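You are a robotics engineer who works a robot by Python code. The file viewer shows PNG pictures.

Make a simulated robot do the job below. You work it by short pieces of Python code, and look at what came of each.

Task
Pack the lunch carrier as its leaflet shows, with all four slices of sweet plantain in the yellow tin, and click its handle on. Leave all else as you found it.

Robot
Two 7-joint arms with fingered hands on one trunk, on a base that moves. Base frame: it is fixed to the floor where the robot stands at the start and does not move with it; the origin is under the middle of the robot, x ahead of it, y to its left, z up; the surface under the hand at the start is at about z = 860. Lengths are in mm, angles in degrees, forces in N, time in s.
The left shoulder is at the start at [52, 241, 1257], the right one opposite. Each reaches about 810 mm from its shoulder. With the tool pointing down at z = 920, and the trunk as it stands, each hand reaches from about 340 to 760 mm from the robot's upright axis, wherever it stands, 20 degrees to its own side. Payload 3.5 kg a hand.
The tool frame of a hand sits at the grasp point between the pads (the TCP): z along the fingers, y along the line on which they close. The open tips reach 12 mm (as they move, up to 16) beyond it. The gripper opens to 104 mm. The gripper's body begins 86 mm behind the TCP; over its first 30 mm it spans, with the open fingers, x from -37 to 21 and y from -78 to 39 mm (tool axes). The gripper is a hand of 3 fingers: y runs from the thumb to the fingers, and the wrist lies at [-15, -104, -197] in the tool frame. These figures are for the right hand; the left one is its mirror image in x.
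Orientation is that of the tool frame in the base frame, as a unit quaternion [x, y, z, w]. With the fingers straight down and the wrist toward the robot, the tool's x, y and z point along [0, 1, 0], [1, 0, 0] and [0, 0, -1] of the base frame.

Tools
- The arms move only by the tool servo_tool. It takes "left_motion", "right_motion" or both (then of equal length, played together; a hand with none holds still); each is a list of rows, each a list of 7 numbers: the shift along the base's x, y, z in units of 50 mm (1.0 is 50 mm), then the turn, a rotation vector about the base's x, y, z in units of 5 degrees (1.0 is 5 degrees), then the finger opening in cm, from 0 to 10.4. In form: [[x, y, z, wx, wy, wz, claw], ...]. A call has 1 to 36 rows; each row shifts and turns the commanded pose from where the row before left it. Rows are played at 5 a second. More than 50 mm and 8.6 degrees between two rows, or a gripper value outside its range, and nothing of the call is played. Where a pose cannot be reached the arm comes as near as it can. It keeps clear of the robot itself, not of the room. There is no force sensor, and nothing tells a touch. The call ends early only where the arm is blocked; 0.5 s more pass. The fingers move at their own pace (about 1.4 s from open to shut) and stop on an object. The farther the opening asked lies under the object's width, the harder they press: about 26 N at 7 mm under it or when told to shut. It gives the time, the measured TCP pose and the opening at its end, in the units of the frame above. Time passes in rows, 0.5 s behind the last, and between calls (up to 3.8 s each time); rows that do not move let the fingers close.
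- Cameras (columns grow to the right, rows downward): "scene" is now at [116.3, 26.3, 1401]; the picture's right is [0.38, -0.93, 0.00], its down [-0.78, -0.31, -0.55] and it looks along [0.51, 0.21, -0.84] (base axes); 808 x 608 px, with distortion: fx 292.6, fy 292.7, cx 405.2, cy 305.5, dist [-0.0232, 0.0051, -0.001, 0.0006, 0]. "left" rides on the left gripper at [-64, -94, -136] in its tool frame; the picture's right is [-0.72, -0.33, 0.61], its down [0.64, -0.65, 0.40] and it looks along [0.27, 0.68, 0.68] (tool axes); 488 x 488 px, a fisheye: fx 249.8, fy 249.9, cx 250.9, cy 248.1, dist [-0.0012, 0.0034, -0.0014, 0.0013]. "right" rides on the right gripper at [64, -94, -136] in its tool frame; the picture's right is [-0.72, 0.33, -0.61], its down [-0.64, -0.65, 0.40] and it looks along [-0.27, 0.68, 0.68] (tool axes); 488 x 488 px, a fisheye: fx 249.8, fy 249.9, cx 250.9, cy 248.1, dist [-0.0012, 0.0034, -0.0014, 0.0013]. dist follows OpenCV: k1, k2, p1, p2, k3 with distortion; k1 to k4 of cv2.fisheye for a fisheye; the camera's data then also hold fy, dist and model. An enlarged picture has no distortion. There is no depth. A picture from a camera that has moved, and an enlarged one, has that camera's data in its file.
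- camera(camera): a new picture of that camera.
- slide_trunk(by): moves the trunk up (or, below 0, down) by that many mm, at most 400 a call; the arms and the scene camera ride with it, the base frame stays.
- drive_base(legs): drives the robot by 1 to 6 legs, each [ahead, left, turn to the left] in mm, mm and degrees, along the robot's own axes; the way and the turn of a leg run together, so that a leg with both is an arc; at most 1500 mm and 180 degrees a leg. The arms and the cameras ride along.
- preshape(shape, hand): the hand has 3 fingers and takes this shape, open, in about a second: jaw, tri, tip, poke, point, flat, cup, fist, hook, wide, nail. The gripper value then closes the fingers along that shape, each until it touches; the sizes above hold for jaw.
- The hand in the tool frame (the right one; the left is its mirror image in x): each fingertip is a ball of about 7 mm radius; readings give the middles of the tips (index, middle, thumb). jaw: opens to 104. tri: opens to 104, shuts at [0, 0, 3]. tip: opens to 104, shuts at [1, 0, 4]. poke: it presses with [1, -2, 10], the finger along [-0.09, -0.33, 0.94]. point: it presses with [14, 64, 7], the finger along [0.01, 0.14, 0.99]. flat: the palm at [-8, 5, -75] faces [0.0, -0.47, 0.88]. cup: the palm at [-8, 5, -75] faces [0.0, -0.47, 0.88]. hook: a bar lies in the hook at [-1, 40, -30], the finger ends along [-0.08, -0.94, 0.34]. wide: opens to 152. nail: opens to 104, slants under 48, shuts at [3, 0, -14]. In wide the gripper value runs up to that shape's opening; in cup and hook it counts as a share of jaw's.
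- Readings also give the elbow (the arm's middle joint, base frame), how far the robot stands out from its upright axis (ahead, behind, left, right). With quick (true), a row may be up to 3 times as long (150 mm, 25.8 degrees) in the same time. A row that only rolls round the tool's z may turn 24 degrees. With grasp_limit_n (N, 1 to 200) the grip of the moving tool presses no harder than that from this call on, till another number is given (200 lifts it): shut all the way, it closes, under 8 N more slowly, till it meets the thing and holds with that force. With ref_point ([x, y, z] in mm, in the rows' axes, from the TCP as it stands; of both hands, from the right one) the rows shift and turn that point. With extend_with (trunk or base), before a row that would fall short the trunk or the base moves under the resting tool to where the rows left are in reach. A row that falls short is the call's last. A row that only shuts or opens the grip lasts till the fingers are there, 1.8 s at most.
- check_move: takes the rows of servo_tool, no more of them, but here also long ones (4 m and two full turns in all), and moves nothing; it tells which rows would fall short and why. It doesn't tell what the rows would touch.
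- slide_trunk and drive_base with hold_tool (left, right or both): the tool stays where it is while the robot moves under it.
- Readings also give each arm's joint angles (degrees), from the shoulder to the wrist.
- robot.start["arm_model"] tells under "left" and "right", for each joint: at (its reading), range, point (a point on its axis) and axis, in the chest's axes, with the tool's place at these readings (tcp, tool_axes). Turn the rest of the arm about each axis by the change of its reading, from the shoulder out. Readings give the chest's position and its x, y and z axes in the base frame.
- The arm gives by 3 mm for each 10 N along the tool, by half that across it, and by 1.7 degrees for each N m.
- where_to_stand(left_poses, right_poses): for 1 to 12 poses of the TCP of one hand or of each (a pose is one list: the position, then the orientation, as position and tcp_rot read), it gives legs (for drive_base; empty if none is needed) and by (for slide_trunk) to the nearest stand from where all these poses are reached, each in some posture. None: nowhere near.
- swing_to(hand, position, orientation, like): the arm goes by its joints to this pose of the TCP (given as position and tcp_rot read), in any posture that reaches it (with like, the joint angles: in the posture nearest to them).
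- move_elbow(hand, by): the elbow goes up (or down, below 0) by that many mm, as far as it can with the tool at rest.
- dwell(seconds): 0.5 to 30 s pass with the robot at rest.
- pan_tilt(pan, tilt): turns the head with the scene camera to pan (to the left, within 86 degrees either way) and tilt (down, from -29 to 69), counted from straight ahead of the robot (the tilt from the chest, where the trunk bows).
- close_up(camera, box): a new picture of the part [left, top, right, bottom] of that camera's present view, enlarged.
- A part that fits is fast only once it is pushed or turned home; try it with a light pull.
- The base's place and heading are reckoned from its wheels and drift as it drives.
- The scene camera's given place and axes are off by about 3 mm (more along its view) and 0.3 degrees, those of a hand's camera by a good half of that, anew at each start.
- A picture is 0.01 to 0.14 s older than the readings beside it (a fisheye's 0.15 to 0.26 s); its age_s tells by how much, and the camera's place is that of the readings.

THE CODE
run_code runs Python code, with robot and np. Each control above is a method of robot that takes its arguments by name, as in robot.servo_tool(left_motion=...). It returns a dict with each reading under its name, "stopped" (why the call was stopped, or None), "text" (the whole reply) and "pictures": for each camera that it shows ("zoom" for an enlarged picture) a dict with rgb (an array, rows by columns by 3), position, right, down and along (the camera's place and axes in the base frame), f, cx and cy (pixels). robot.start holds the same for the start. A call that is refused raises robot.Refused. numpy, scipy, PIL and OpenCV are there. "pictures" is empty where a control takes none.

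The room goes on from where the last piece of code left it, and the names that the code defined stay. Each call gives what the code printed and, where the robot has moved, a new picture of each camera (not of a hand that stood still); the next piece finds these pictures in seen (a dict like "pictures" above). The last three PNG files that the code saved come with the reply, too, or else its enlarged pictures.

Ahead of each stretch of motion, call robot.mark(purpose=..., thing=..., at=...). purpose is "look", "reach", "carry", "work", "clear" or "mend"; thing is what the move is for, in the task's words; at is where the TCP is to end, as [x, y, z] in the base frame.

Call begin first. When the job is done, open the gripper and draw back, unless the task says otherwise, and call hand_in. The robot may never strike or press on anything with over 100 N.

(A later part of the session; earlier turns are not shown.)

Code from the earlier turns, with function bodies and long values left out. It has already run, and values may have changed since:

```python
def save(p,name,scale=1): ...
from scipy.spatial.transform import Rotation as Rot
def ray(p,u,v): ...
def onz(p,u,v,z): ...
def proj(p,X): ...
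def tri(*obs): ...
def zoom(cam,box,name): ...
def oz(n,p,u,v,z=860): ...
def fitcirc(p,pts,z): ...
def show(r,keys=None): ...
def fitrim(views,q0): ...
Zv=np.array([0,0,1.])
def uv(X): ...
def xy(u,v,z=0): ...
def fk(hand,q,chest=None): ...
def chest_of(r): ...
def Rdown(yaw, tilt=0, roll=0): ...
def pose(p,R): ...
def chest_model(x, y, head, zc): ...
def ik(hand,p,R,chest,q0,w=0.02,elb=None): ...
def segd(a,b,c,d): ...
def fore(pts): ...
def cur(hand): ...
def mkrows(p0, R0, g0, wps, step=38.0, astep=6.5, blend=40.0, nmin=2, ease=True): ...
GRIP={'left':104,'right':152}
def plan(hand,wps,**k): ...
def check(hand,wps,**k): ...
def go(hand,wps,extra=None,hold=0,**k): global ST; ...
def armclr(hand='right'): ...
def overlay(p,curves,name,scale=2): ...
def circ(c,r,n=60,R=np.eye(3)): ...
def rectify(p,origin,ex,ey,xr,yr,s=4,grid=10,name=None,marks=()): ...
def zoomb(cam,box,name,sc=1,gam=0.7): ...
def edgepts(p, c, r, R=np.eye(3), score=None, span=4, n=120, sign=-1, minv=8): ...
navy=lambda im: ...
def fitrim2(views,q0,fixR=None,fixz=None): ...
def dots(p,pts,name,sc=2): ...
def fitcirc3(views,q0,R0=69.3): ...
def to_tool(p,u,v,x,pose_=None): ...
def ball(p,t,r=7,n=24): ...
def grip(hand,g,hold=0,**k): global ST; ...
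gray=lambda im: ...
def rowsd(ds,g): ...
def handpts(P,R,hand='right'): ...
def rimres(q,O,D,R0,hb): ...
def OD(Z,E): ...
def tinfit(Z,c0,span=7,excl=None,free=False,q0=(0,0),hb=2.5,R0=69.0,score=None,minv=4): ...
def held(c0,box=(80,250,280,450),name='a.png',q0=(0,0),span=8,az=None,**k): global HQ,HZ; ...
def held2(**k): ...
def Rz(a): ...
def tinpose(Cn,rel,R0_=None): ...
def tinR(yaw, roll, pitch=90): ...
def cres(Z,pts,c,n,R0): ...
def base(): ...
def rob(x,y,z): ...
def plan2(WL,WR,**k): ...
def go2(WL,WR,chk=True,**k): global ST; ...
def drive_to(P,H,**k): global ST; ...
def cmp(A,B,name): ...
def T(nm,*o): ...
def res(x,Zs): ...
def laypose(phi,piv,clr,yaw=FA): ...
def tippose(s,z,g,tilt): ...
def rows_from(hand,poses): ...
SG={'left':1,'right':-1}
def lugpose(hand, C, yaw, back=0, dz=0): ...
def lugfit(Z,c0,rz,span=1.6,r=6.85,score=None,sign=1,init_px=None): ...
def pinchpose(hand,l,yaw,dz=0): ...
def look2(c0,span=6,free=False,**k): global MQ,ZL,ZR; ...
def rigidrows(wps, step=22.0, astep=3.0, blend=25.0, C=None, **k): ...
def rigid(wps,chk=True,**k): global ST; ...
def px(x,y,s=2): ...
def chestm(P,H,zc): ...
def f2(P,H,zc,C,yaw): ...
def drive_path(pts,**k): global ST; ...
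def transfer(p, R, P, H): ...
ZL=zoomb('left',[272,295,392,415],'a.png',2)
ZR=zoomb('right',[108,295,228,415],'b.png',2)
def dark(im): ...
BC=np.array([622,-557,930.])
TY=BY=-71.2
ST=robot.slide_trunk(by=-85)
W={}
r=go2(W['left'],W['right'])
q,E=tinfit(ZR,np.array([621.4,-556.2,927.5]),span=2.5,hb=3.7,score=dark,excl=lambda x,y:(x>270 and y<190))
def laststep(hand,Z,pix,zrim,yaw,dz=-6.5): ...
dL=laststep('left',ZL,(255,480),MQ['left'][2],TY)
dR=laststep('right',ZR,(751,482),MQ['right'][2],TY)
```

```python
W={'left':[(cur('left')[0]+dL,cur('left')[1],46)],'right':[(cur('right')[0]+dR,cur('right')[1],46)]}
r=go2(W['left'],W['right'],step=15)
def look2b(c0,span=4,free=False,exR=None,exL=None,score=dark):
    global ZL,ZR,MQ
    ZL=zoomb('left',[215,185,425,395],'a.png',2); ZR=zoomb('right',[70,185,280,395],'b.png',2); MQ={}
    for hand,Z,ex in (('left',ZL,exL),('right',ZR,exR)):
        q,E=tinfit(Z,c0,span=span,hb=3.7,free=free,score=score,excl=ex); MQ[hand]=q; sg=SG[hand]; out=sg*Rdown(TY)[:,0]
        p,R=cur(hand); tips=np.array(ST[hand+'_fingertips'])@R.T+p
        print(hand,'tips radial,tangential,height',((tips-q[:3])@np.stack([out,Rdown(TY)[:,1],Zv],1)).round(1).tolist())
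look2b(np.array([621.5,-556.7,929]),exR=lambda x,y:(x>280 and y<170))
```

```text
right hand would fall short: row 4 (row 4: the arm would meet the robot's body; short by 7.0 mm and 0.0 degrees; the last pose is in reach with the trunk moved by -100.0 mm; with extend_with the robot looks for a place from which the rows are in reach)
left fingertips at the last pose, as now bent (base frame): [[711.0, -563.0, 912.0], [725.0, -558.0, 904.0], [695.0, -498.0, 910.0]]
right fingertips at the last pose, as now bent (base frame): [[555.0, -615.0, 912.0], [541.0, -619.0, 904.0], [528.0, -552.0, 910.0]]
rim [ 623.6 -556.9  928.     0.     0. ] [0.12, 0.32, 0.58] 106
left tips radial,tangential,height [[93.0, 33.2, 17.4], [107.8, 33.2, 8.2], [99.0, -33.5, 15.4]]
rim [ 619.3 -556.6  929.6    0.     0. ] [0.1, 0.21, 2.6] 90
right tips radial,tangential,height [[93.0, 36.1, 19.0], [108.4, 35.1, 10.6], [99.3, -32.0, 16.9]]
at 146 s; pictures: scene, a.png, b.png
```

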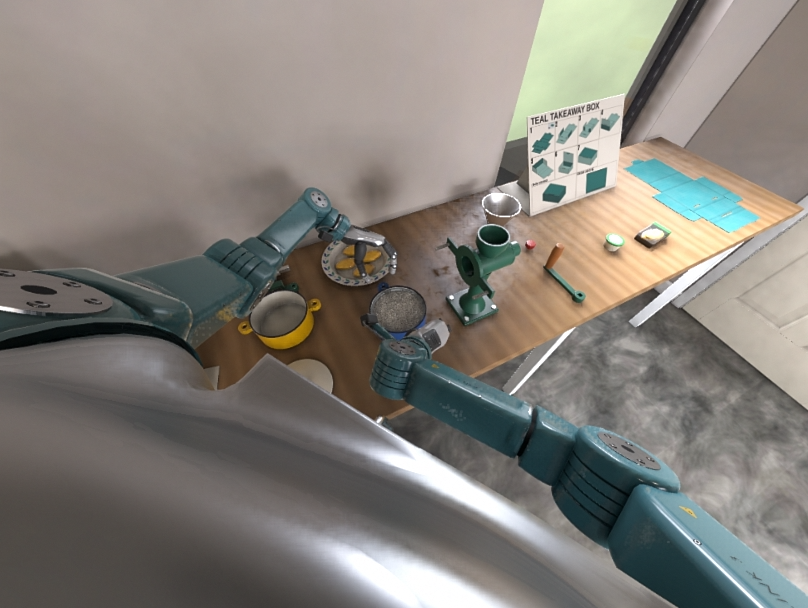

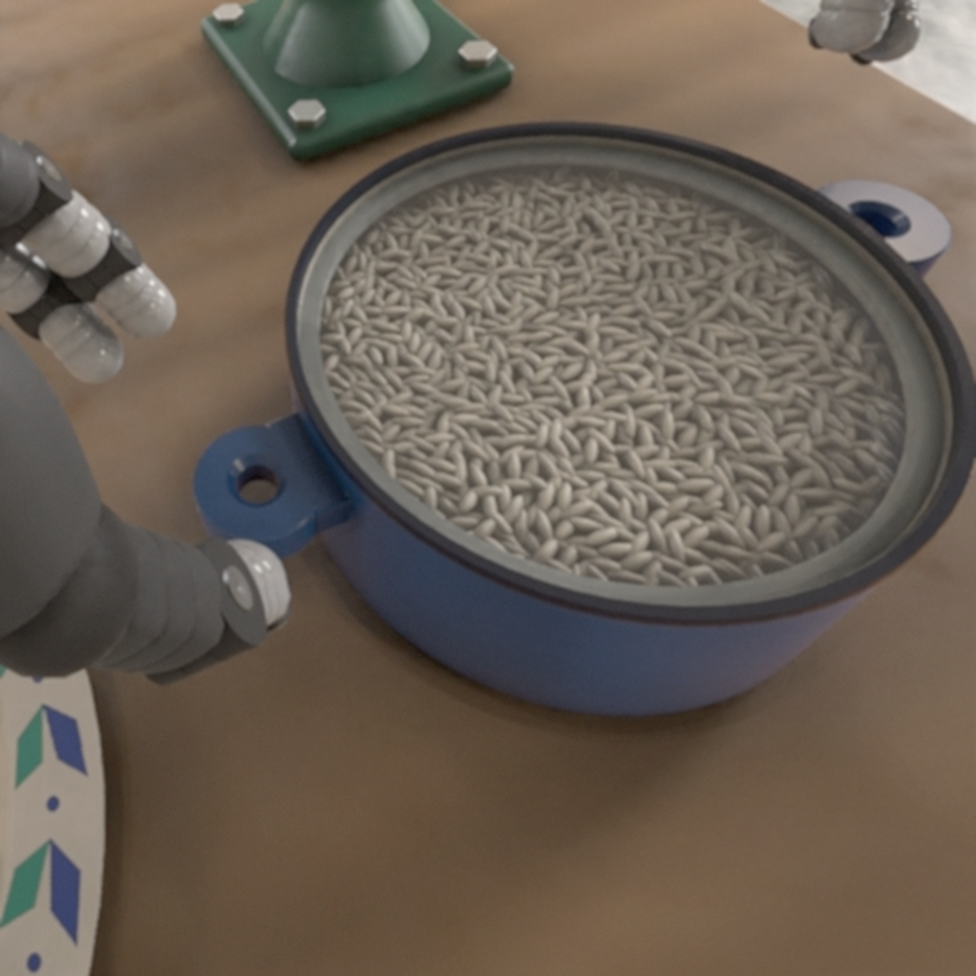

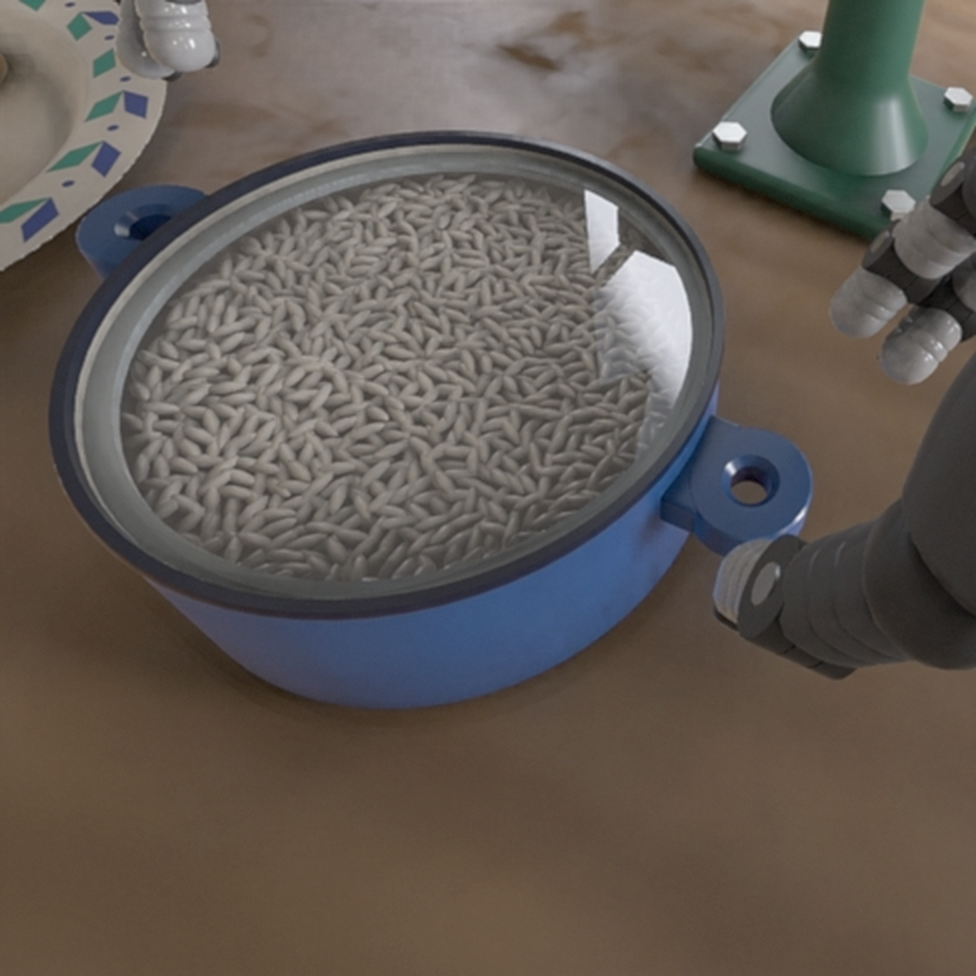

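```python
TG={'left':cur('left')[0]+dL,'right':cur('right')[0]+dR}
ST=robot.slide_trunk(by=-26); show(ST,['position','joint ang','elbow'])
look2b(np.array([621.5,-556.7,929]),exR=lambda x,y:(x>270 and y<170))
```

```text
stopped None
left_position [720.3, -525.5, 920.5]
left_joint angles [36.8, 29.3, -1.1, 42.8, 70.9, -81.1, -50.3]
left_elbow [528.5, -319.3, 1148.7]
right_position [525.0, -591.5, 922.5]
right_joint angles [40.5, -13.7, -92.3, 73.4, -7.3, -87.0, 134.8]
right_elbow [198.5, -729.8, 1126.7]
chest position [136.2, -499.6, 1352.8]
rim [ 621.4 -556.3  928.6    0.     0. ] [0.15, 0.34, 2.21] 90
left tips radial,tangential,height [[96.0, 35.5, -8.1], [110.8, 35.5, -17.3], [102.0, -31.2, -10.2]]
rim [ 618.7 -555.3  929.9    0.     0. ] [0.08, 0.17, 2.52] 65
right tips radial,tangential,height [[92.6, 38.6, -8.1], [108.0, 37.6, -16.5], [98.9, -29.6, -10.2]]
at 147 s; pictures: scene, right, left, a.png, b.png
```

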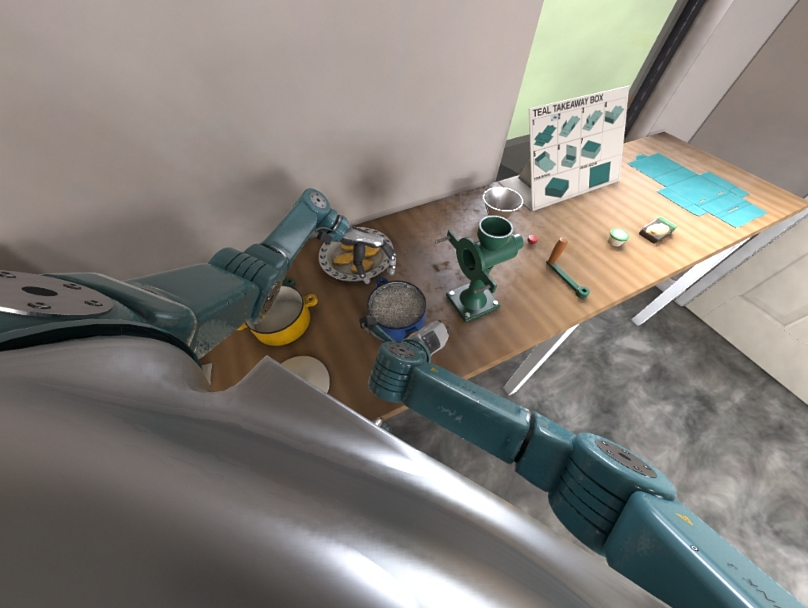

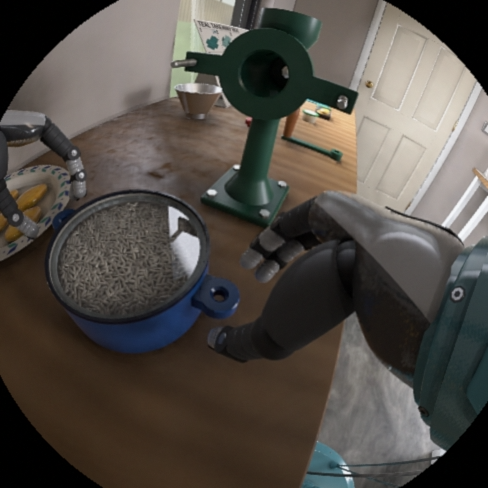

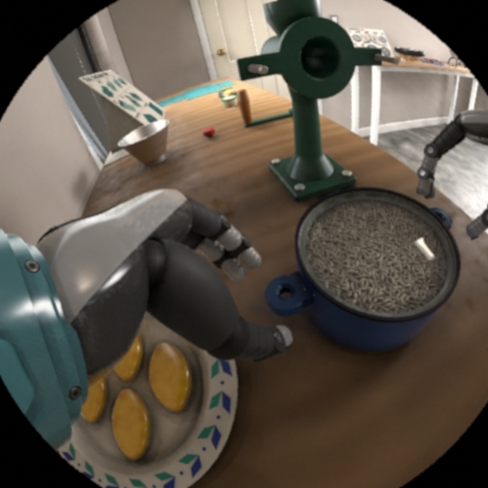

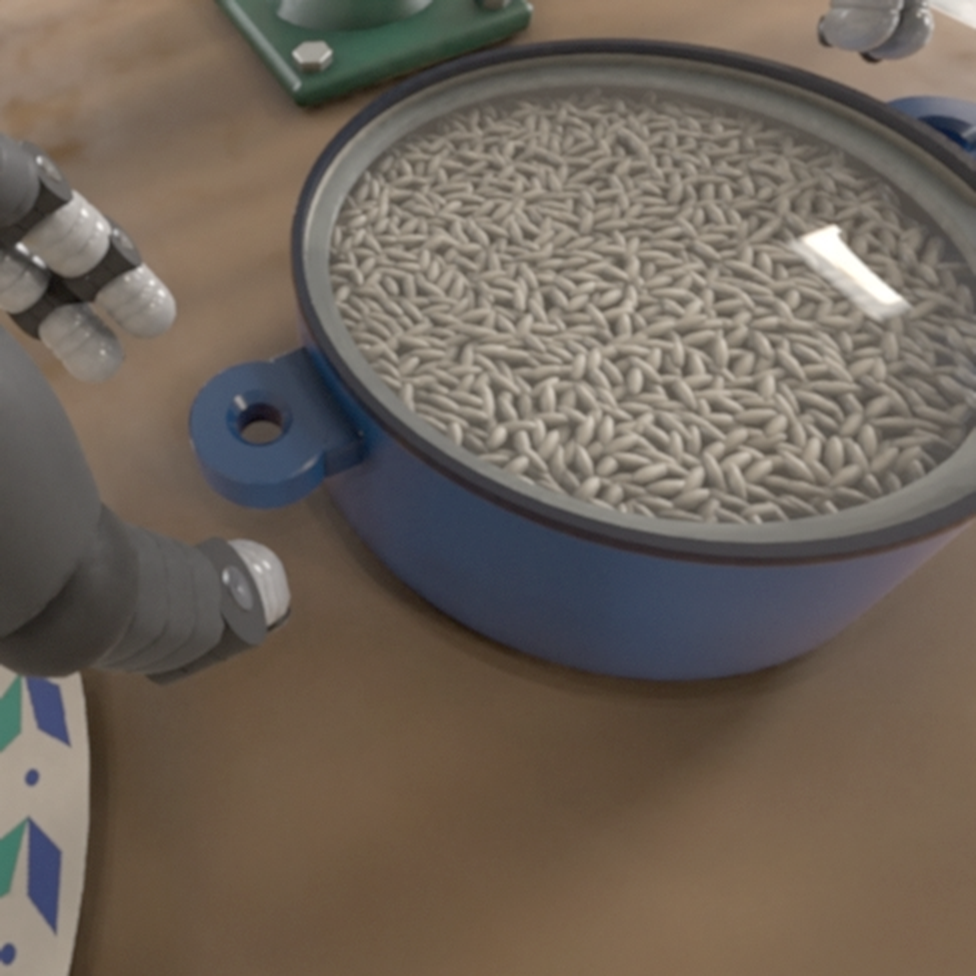

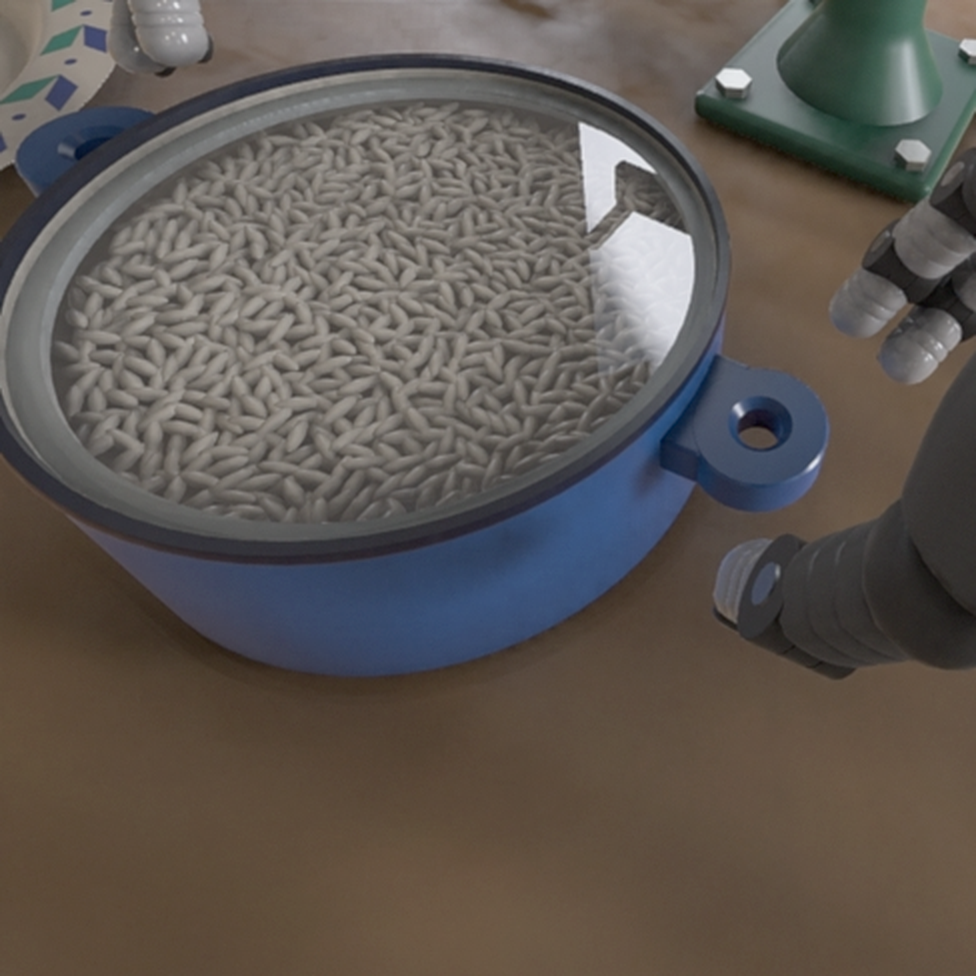

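```python
dL=laststep('left',ZL,(259,415),MQ['left'][2],TY); dR=laststep('right',ZR,(761,423),MQ['right'][2],TY)
W={'left':[(cur('left')[0]+dL,cur('left')[1],46)],'right':[(cur('right')[0]+dR,cur('right')[1],46)]}
a0,b0=plan2(W['left'],W['right'],step=10)
def rigidrows_from(pL,pR,wps,step=22.,astep=3.,blend=25.,g=0,**k):
    C=(pL+pR)/2
    Wp=[(C+np.array(d,float),(Rz(y) if np.isscalar(y) else y),0) for d,y in wps]
    rows=mkrows(C,np.eye(3),0,Wp,step=step,astep=astep,blend=blend,**k)
    c=C.copy(); Q=np.eye(3); a=[]; b=[]; prev={'l':pL,'r':pR}
    for r in rows:
        c=c+np.array(r[:3])*50; Q=Rot.from_rotvec(np.radians(np.array(r[3:6])*5)).as_matrix()@Q
        for key,p0,out in (('l',pL,a),('r',pR,b)):
            p=c+Q@(p0-C); out.append([float(x) for x in (*((p-prev[key])/50),*r[3:6],g/10)]); prev[key]=p
    return a,b
for wps in ([((0,0,40),0),(xy(0,0,300),32)],[((0,0,40),0),(xy(-60,0,300),45)],[((0,0,40),0),(xy(-30,20,200),25),(xy(-120,-60,300),35)]):
    a,b=rigidrows_from(W['left'][0][0],W['right'][0][0],wps)
    c=robot.check_move(left_motion=a0+a,right_motion=b0+b); print(len(a0),len(a),c['text'].split('\n')[0:2])
```

```text
left lug [ 701.6 -529.6  916.6] step [-17.8  -3.7  -7.4] (radial,tang,z) [-18.   -2.2  -7.4]
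right lug [ 538.3 -583.   917.9] step [12.3  8.2 -8.1] (radial,tang,z) [-14.3  -3.8  -8.1]
4 16 ['every row is in reach', 'left fingertips at the last pose, as now bent (base frame): [[697.0, -515.0, 1212.0], [707.0, -504.0, 1204.0], [649.0, -468.0, 1210.0]]']
4 19 ['every row is in reach', 'left fingertips at the last pose, as now bent (base frame): [[629.0, -517.0, 1212.0], [636.0, -504.0, 1203.0], [572.0, -483.0, 1210.0]]']
4 19 ['every row is in reach', 'left fingertips at the last pose, as now bent (base frame): [[599.0, -605.0, 1212.0], [607.0, -593.0, 1203.0], [548.0, -561.0, 1210.0]]']
at 147 s; pictures: scene
```

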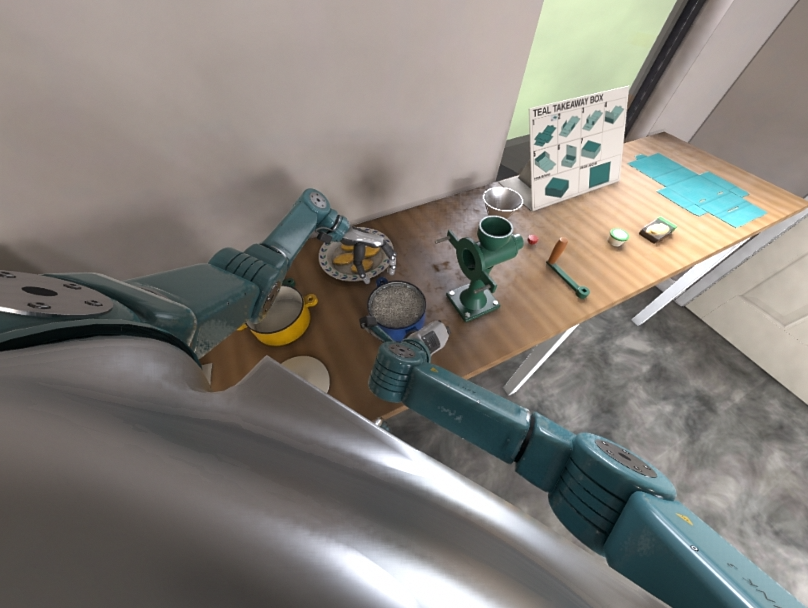

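```python
r=go2(W['left'],W['right'],step=10,chk=False)
look2b(np.array([620.5,-556,929]),exR=lambda x,y:(x>270 and y<170))
```

```text
stopped None t 148.8 chest [134.7, -498.9, 1352.0]
left [ 704.1 -528.4  911.4] err [ 1.6  0.8 -1.7] [0.  0.  0.1] grip 45.9 [31.6, 28.8, -0.3, 50.4, 71.2, -80.4, -46.9] elbow [513.8, -309.7, 1136.9]
right [ 536.3 -582.8  912.2] err [-1.   0.5 -2.2] [0. 0. 0.] grip 46.9 [50.1, -18.7, -104.7, 66.6, 6.4, -83.8, 145.6] elbow [233.2, -728.0, 1157.5]
rim [ 621.3 -557.4  928.4    0.     0. ] [0.13, 0.36, 2.34] 90
left tips radial,tangential,height [[81.3, 29.0, -17.7], [95.0, 29.6, -26.1], [86.3, -31.7, -19.4]]
rim [ 620.2 -557.6  928.8    0.     0. ] [0.08, 0.15, 0.46] 80
right tips radial,tangential,height [[80.0, 26.8, -17.5], [95.7, 27.1, -25.4], [86.3, -33.9, -19.6]]
at 149 s; pictures: scene, right, left, a.png, b.png
```

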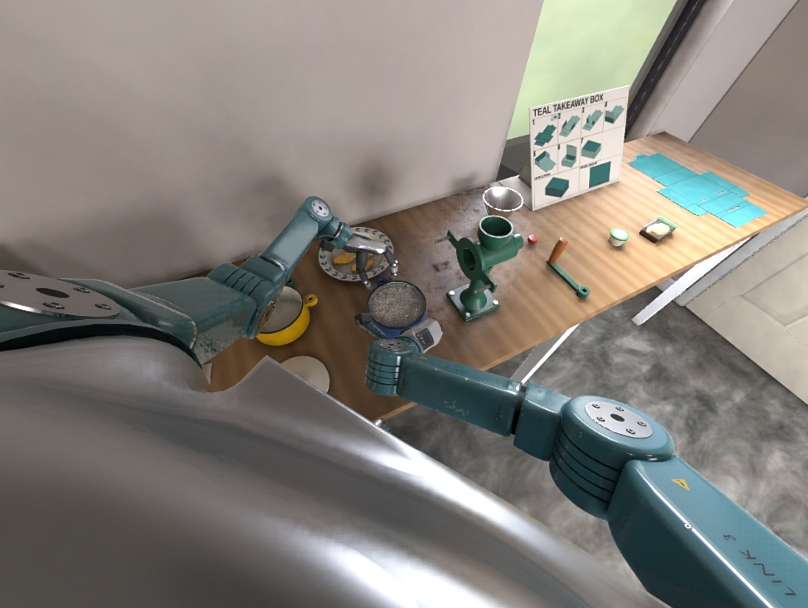

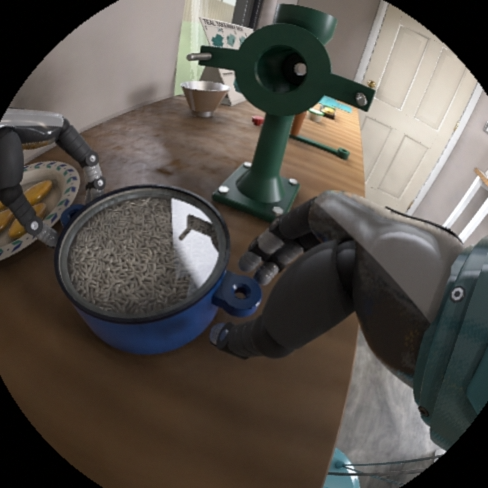

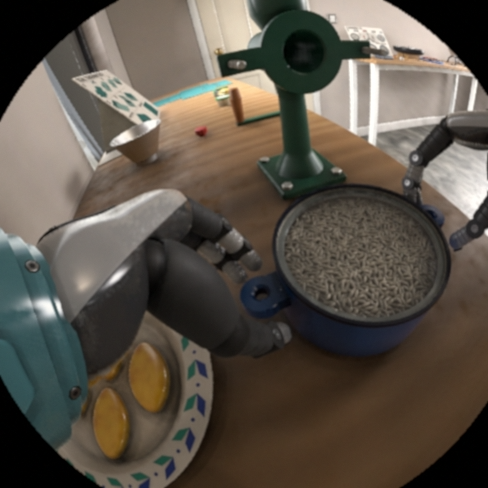

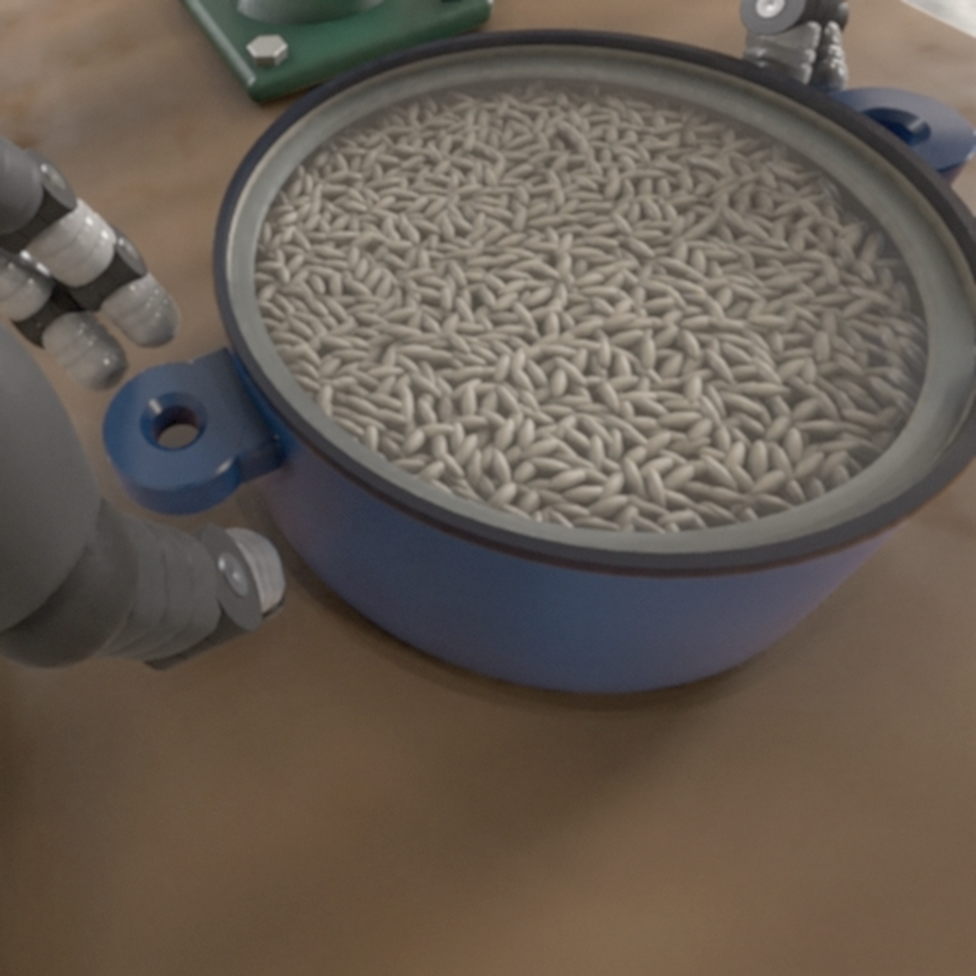

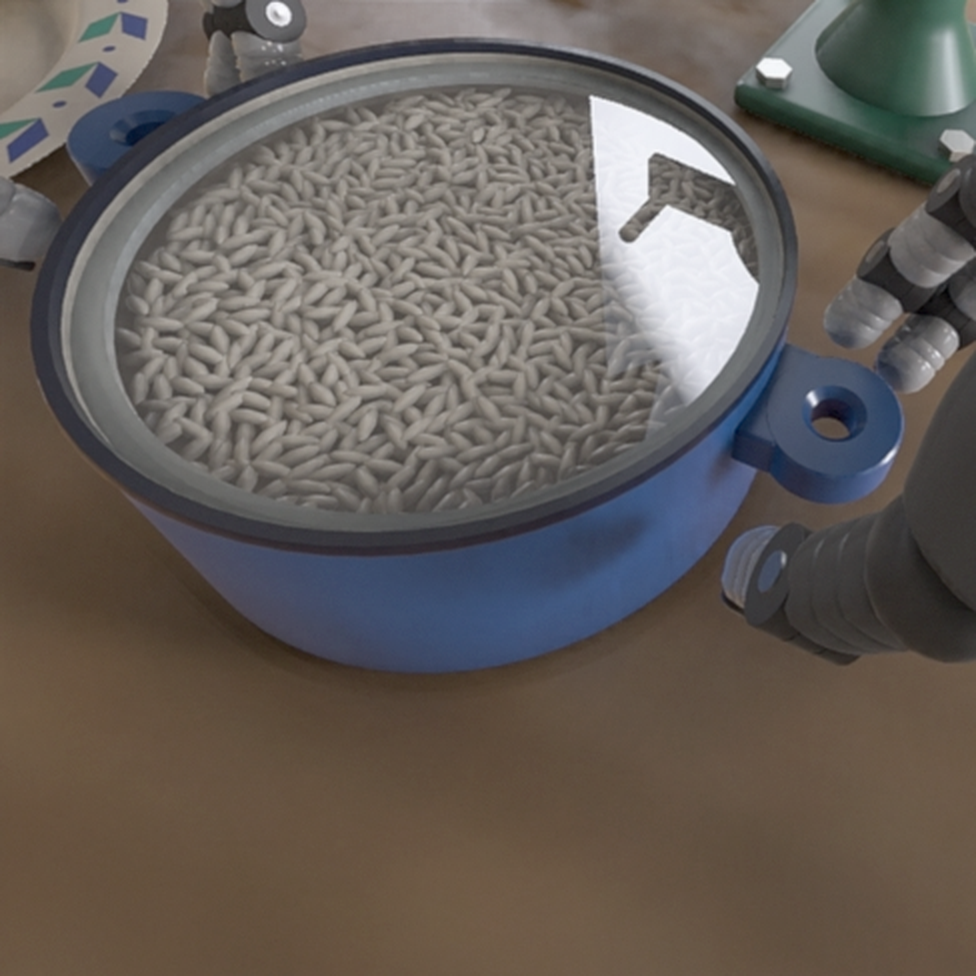

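```python
Yt=Rdown(TY)[:,1]; Xt=Rdown(TY)[:,0]
dL=-SG['left']*Xt*1.5+Yt*1.5+[0,0,.5]; dR=-SG['right']*Xt*1.5+Yt*3+[0,0,.7]
a=rowsd([dL],40)+rowsd([[0,0,0]],0); b=rowsd([dR],40)+rowsd([[0,0,0]],0)
ST=robot.servo_tool(left_motion=a,right_motion=b); GRIP['left']=GRIP['right']=0
show(ST,['position','grip','fingertips'])
look2b(np.array([620.5,-557,929]),exR=lambda x,y:(x>270 and y<170))
if 15<ST['left_grip_width']<28 and 15<ST['right_grip_width']<28:
    robot.mark(purpose='carry',thing='blue tin',at=[704,-528,936.])
    a=rowsd([[0,0,3],[0,0,6],[0,0,7],[0,0,6],[0,0,3]],0)
    ST=robot.servo_tool(left_motion=a,right_motion=a); show(ST,['position','grip','joint ang'])
    look2b(np.array([620.5,-557,953]),exR=lambda x,y:(x>270 and y<170),free=True)
```

```text
stopped None
left_position [702.7, -530.6, 912.2]
left_grip_width 23.6
left_fingertips [[-6.7, 17.5, 4.6], [11.9, 17.3, 2.9], [0.0, -19.6, 2.8]]
right_position [540.0, -586.4, 913.3]
right_grip_width 22.0
right_fingertips [[6.9, 16.5, 4.3], [-11.2, 18.2, 3.2], [0.2, -18.6, 3.2]]
chest position [134.5, -498.8, 1351.9]
rim [ 620.9 -555.7  929.6    0.     0. ] [0.16, 0.53, 2.34] 92
left tips radial,tangential,height [[77.5, 20.1, -18.2], [94.5, 19.8, -25.7], [84.1, -17.0, -19.8]]
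rim [ 619.2 -557.1  928.7    0.     0. ] [0.06, 0.14, 0.72] 74
right tips radial,tangential,height [[76.2, 18.7, -15.7], [92.5, 20.5, -23.6], [82.7, -16.3, -18.2]]
stopped None
left_position [701.7, -532.9, 936.6]
left_grip_width 20.0
left_joint angles [30.2, 29.8, 0.1, 57.8, 71.2, -82.8, -41.1]
right_position [538.4, -586.2, 936.9]
right_grip_width 20.4
right_joint angles [46.3, -16.9, -95.4, 71.3, -0.3, -88.2, 137.5]
chest position [135.8, -499.4, 1352.0]
rim [ 622.1 -558.   955.2    0.6   -0.6] [0.09, 0.24, 2.45] 96
left tips radial,tangential,height [[75.5, 19.4, -19.4], [92.5, 19.1, -26.9], [82.1, -17.1, -20.3]]
rim [ 617.7 -558.6  953.3    0.6    0.2] [0.07, 0.15, 2.47] 76
right tips radial,tangential,height [[78.8, 17.0, -17.7], [92.6, 18.7, -24.1], [83.3, -18.3, -19.1]]
at 152 s; pictures: scene, right, left, a.png, b.png
```

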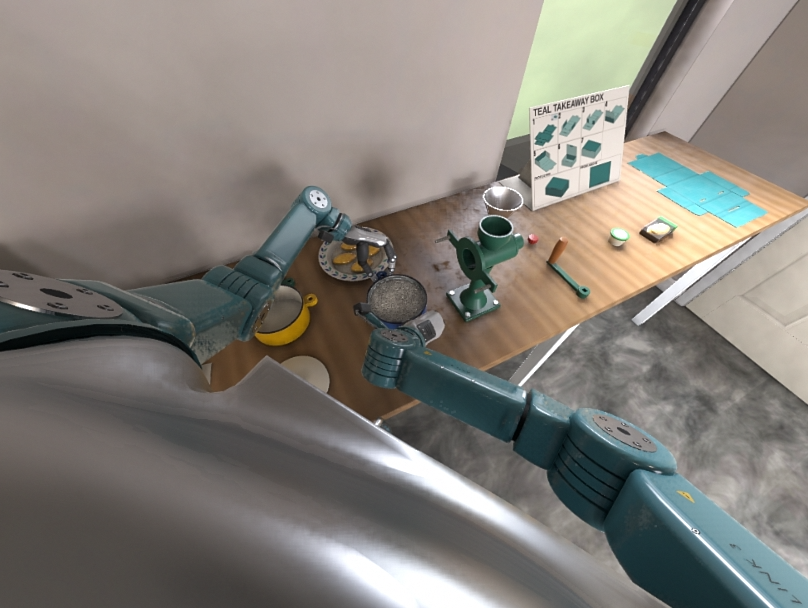

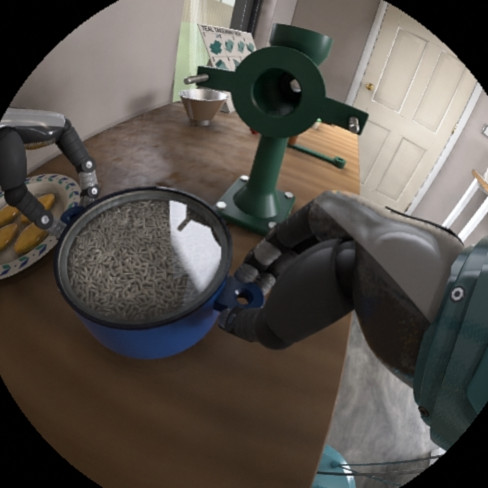

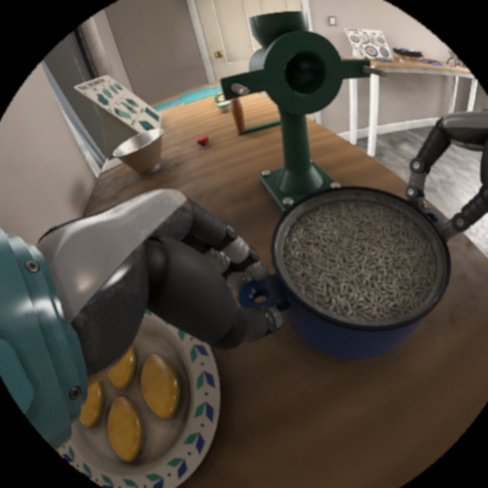

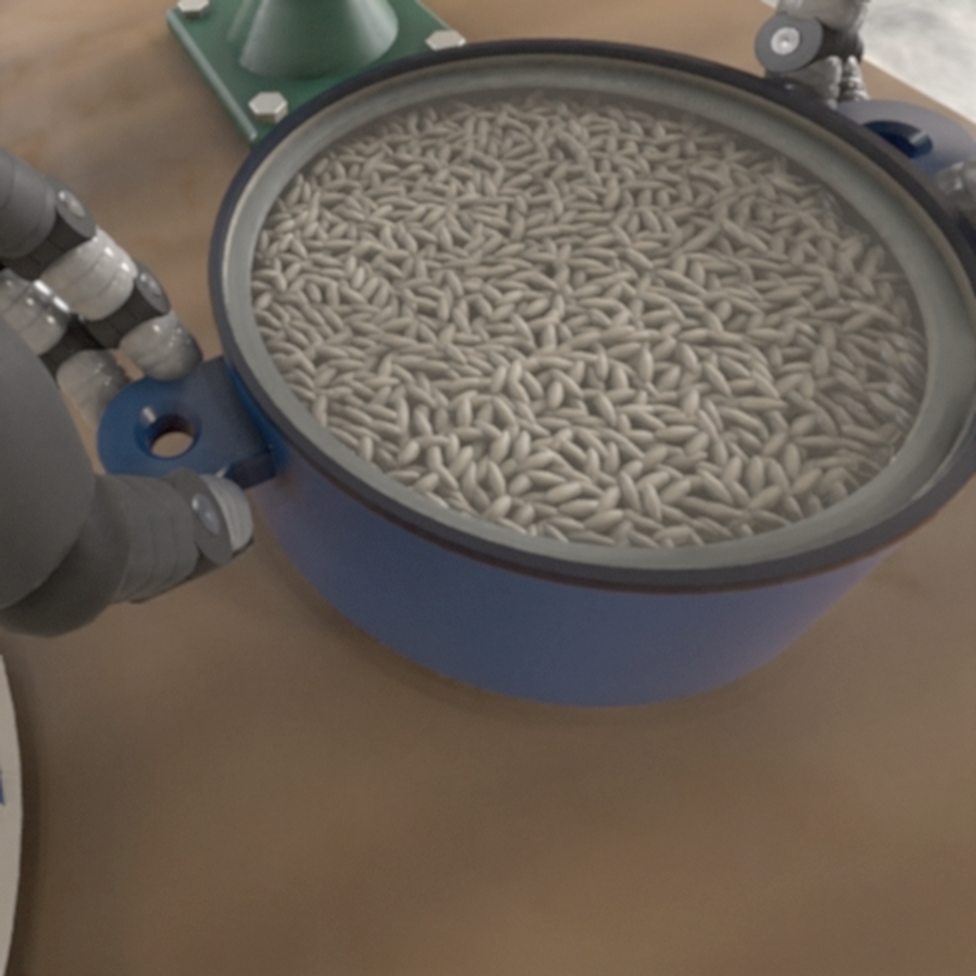

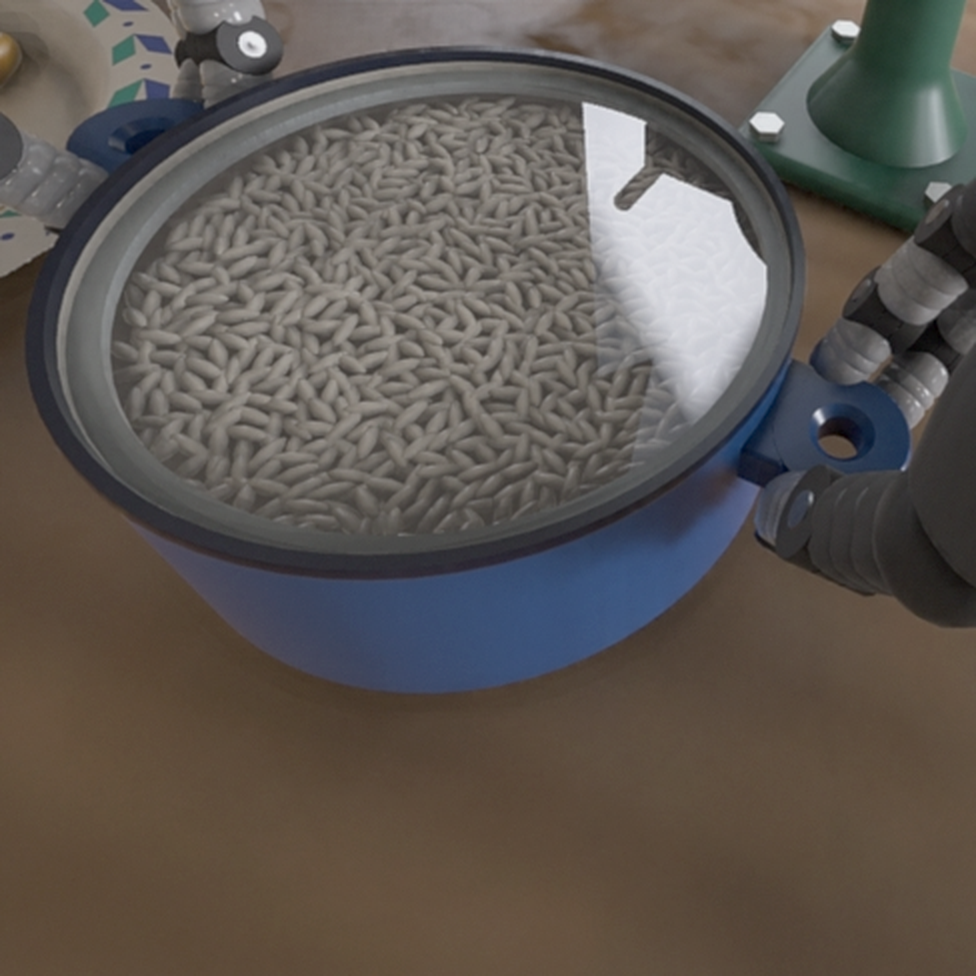

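```python
robot.mark(purpose='carry',thing='blue tin',at=[690,-508,1060.])
C=np.array([620,-558,954.])
r=rigid([((0,0,125),22)],step=14,astep=2.2)
if r:
    TY+=22; look2b(C+[0,0,125],free=True,span=6)
```

```text
12 rows
stopped None
left_position [685.3, -503.4, 1062.9]
left_grip_width 20.0
left_joint angles [13.7, 34.8, 15.3, 100.1, 67.3, -86.0, -0.3]
left_elbow [476.0, -233.8, 1118.0]
right_position [554.4, -614.7, 1064.3]
right_grip_width 20.4
right_joint angles [61.6, -3.5, -85.0, 96.0, 16.4, -84.7, 114.0]
right_elbow [230.8, -824.9, 1198.5]
chest position [136.0, -499.5, 1352.0]
rim [ 619.2 -558.7 1077.1    0.2    0.2] [0.18, 0.46, 1.22] 90
left tips radial,tangential,height [[78.1, 18.8, -14.9], [95.1, 18.6, -22.4], [84.8, -17.7, -16.0]]
rim [ 619.5 -558.6 1076.6    0.6   -1.3] [0.16, 0.65, 1.95] 102
right tips radial,tangential,height [[80.7, 16.4, -13.6], [94.5, 18.1, -20.0], [85.6, -18.5, -15.9]]
at 155 s; pictures: scene, right, left, a.png, b.png
```

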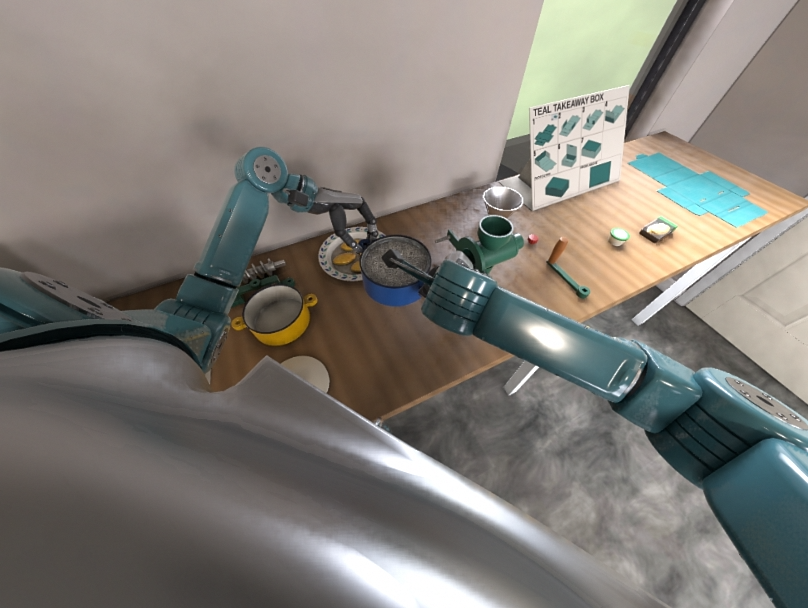

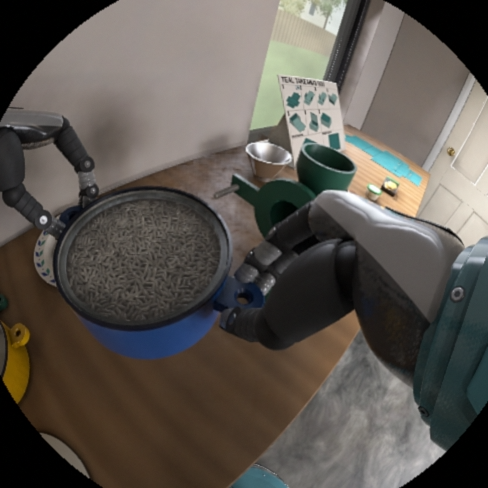

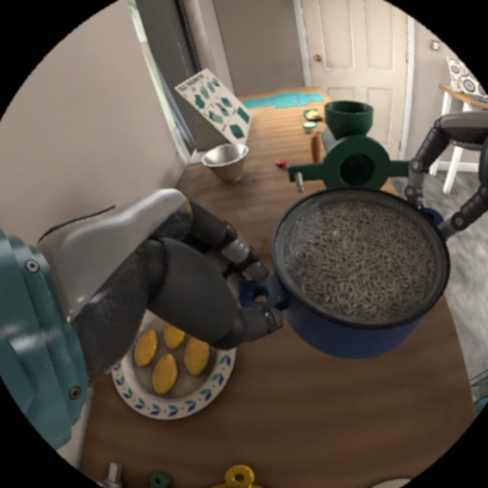

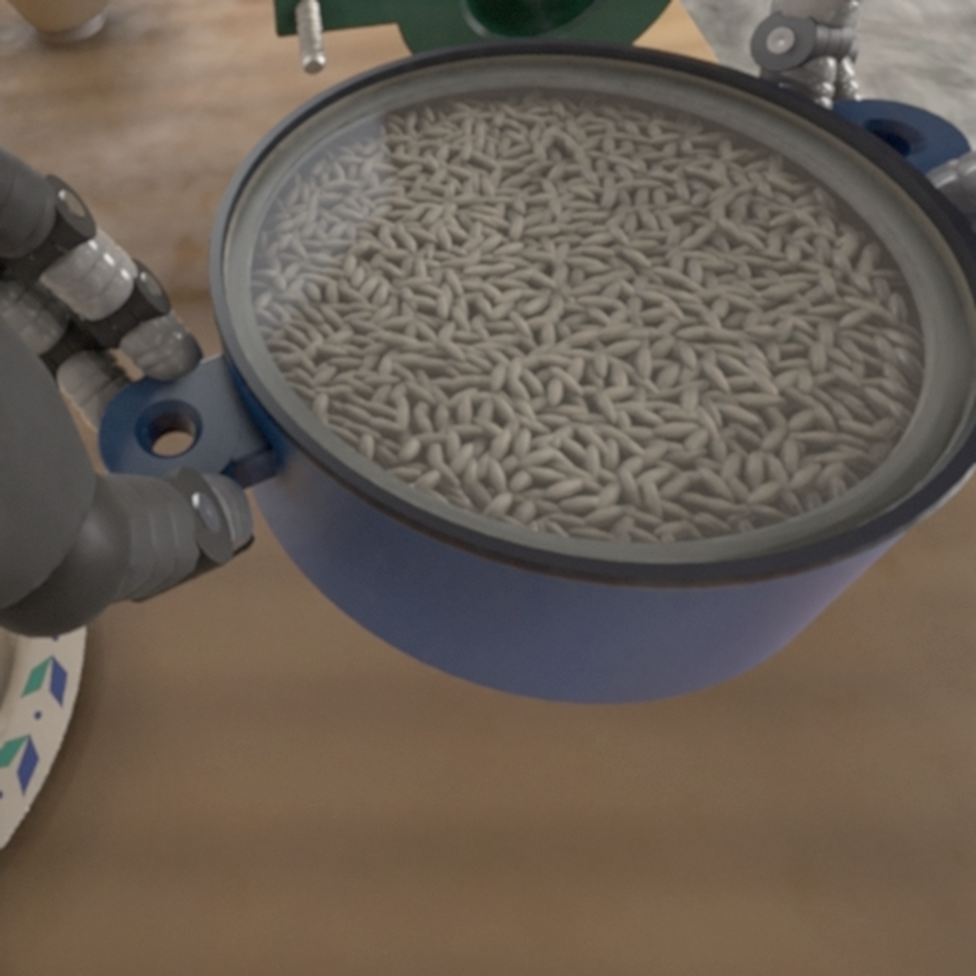

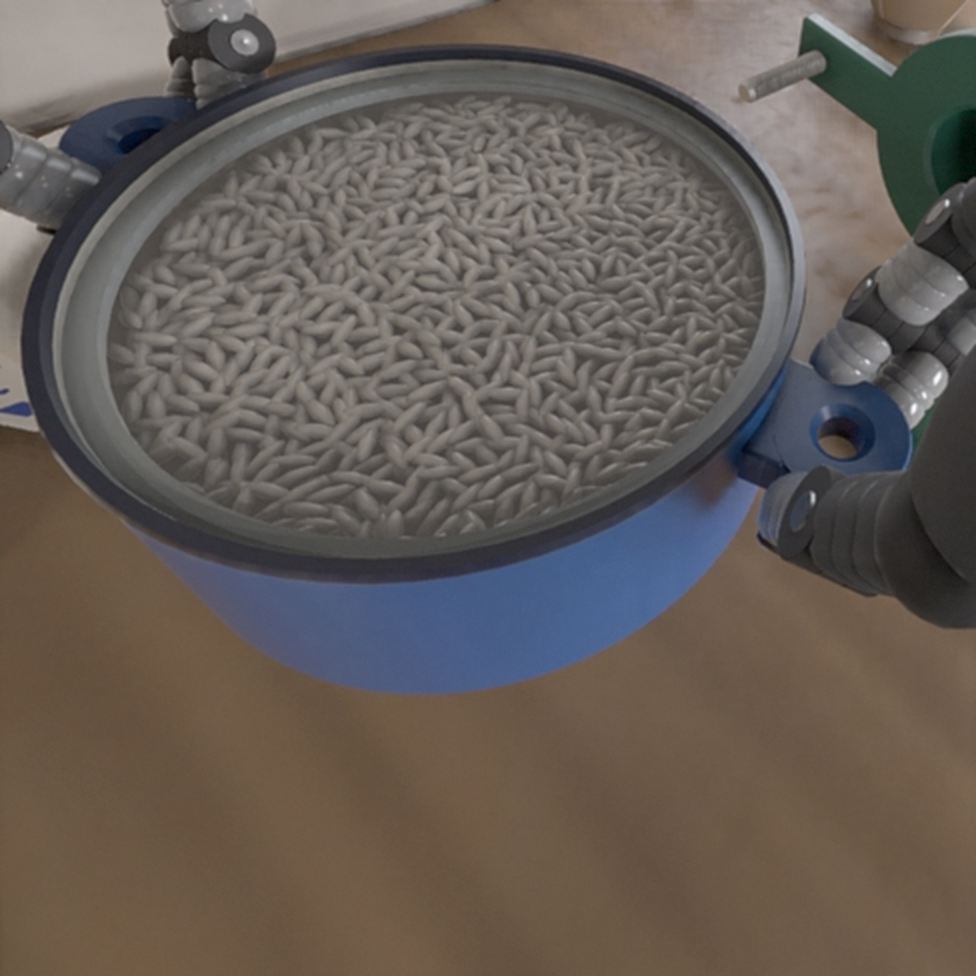

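```python
robot.mark(purpose='carry',thing='blue tin',at=[690,-535,1214.])
r=rigid([((0,0,50),7),((21,-50,151),15.6)],step=15,astep=2.2)
if r:
    TY+=15.6; look2b(C+[21,-50,276],free=True,span=6)
```

```text
13 rows
stopped None
left_position [689.4, -538.3, 1213.9]
left_grip_width 20.2
left_joint angles [32.5, 40.0, 9.3, 113.2, 61.3, -98.0, 34.1]
left_elbow [535.6, -258.8, 1168.5]
right_position [592.4, -679.8, 1215.0]
right_grip_width 20.4
right_joint angles [81.0, 3.9, -71.6, 91.4, 46.4, -74.7, 87.8]
right_elbow [236.7, -881.5, 1301.6]
chest position [136.2, -498.8, 1352.3]
rim [ 640.9 -607.9 1228.9   -0.1    1.1] [0.19, 0.5, 1.59] 90
left tips radial,tangential,height [[80.4, 18.8, -16.9], [93.7, 19.3, -23.3], [83.3, -17.1, -17.6]]
rim [ 638.2 -609.2 1229.6    1.     0.8] [0.07, 0.18, 0.45] 105
right tips radial,tangential,height [[78.5, 19.0, -15.8], [92.7, 19.1, -22.3], [83.8, -17.6, -18.2]]
at 158 s; pictures: scene, right, left, a.png, b.png
```

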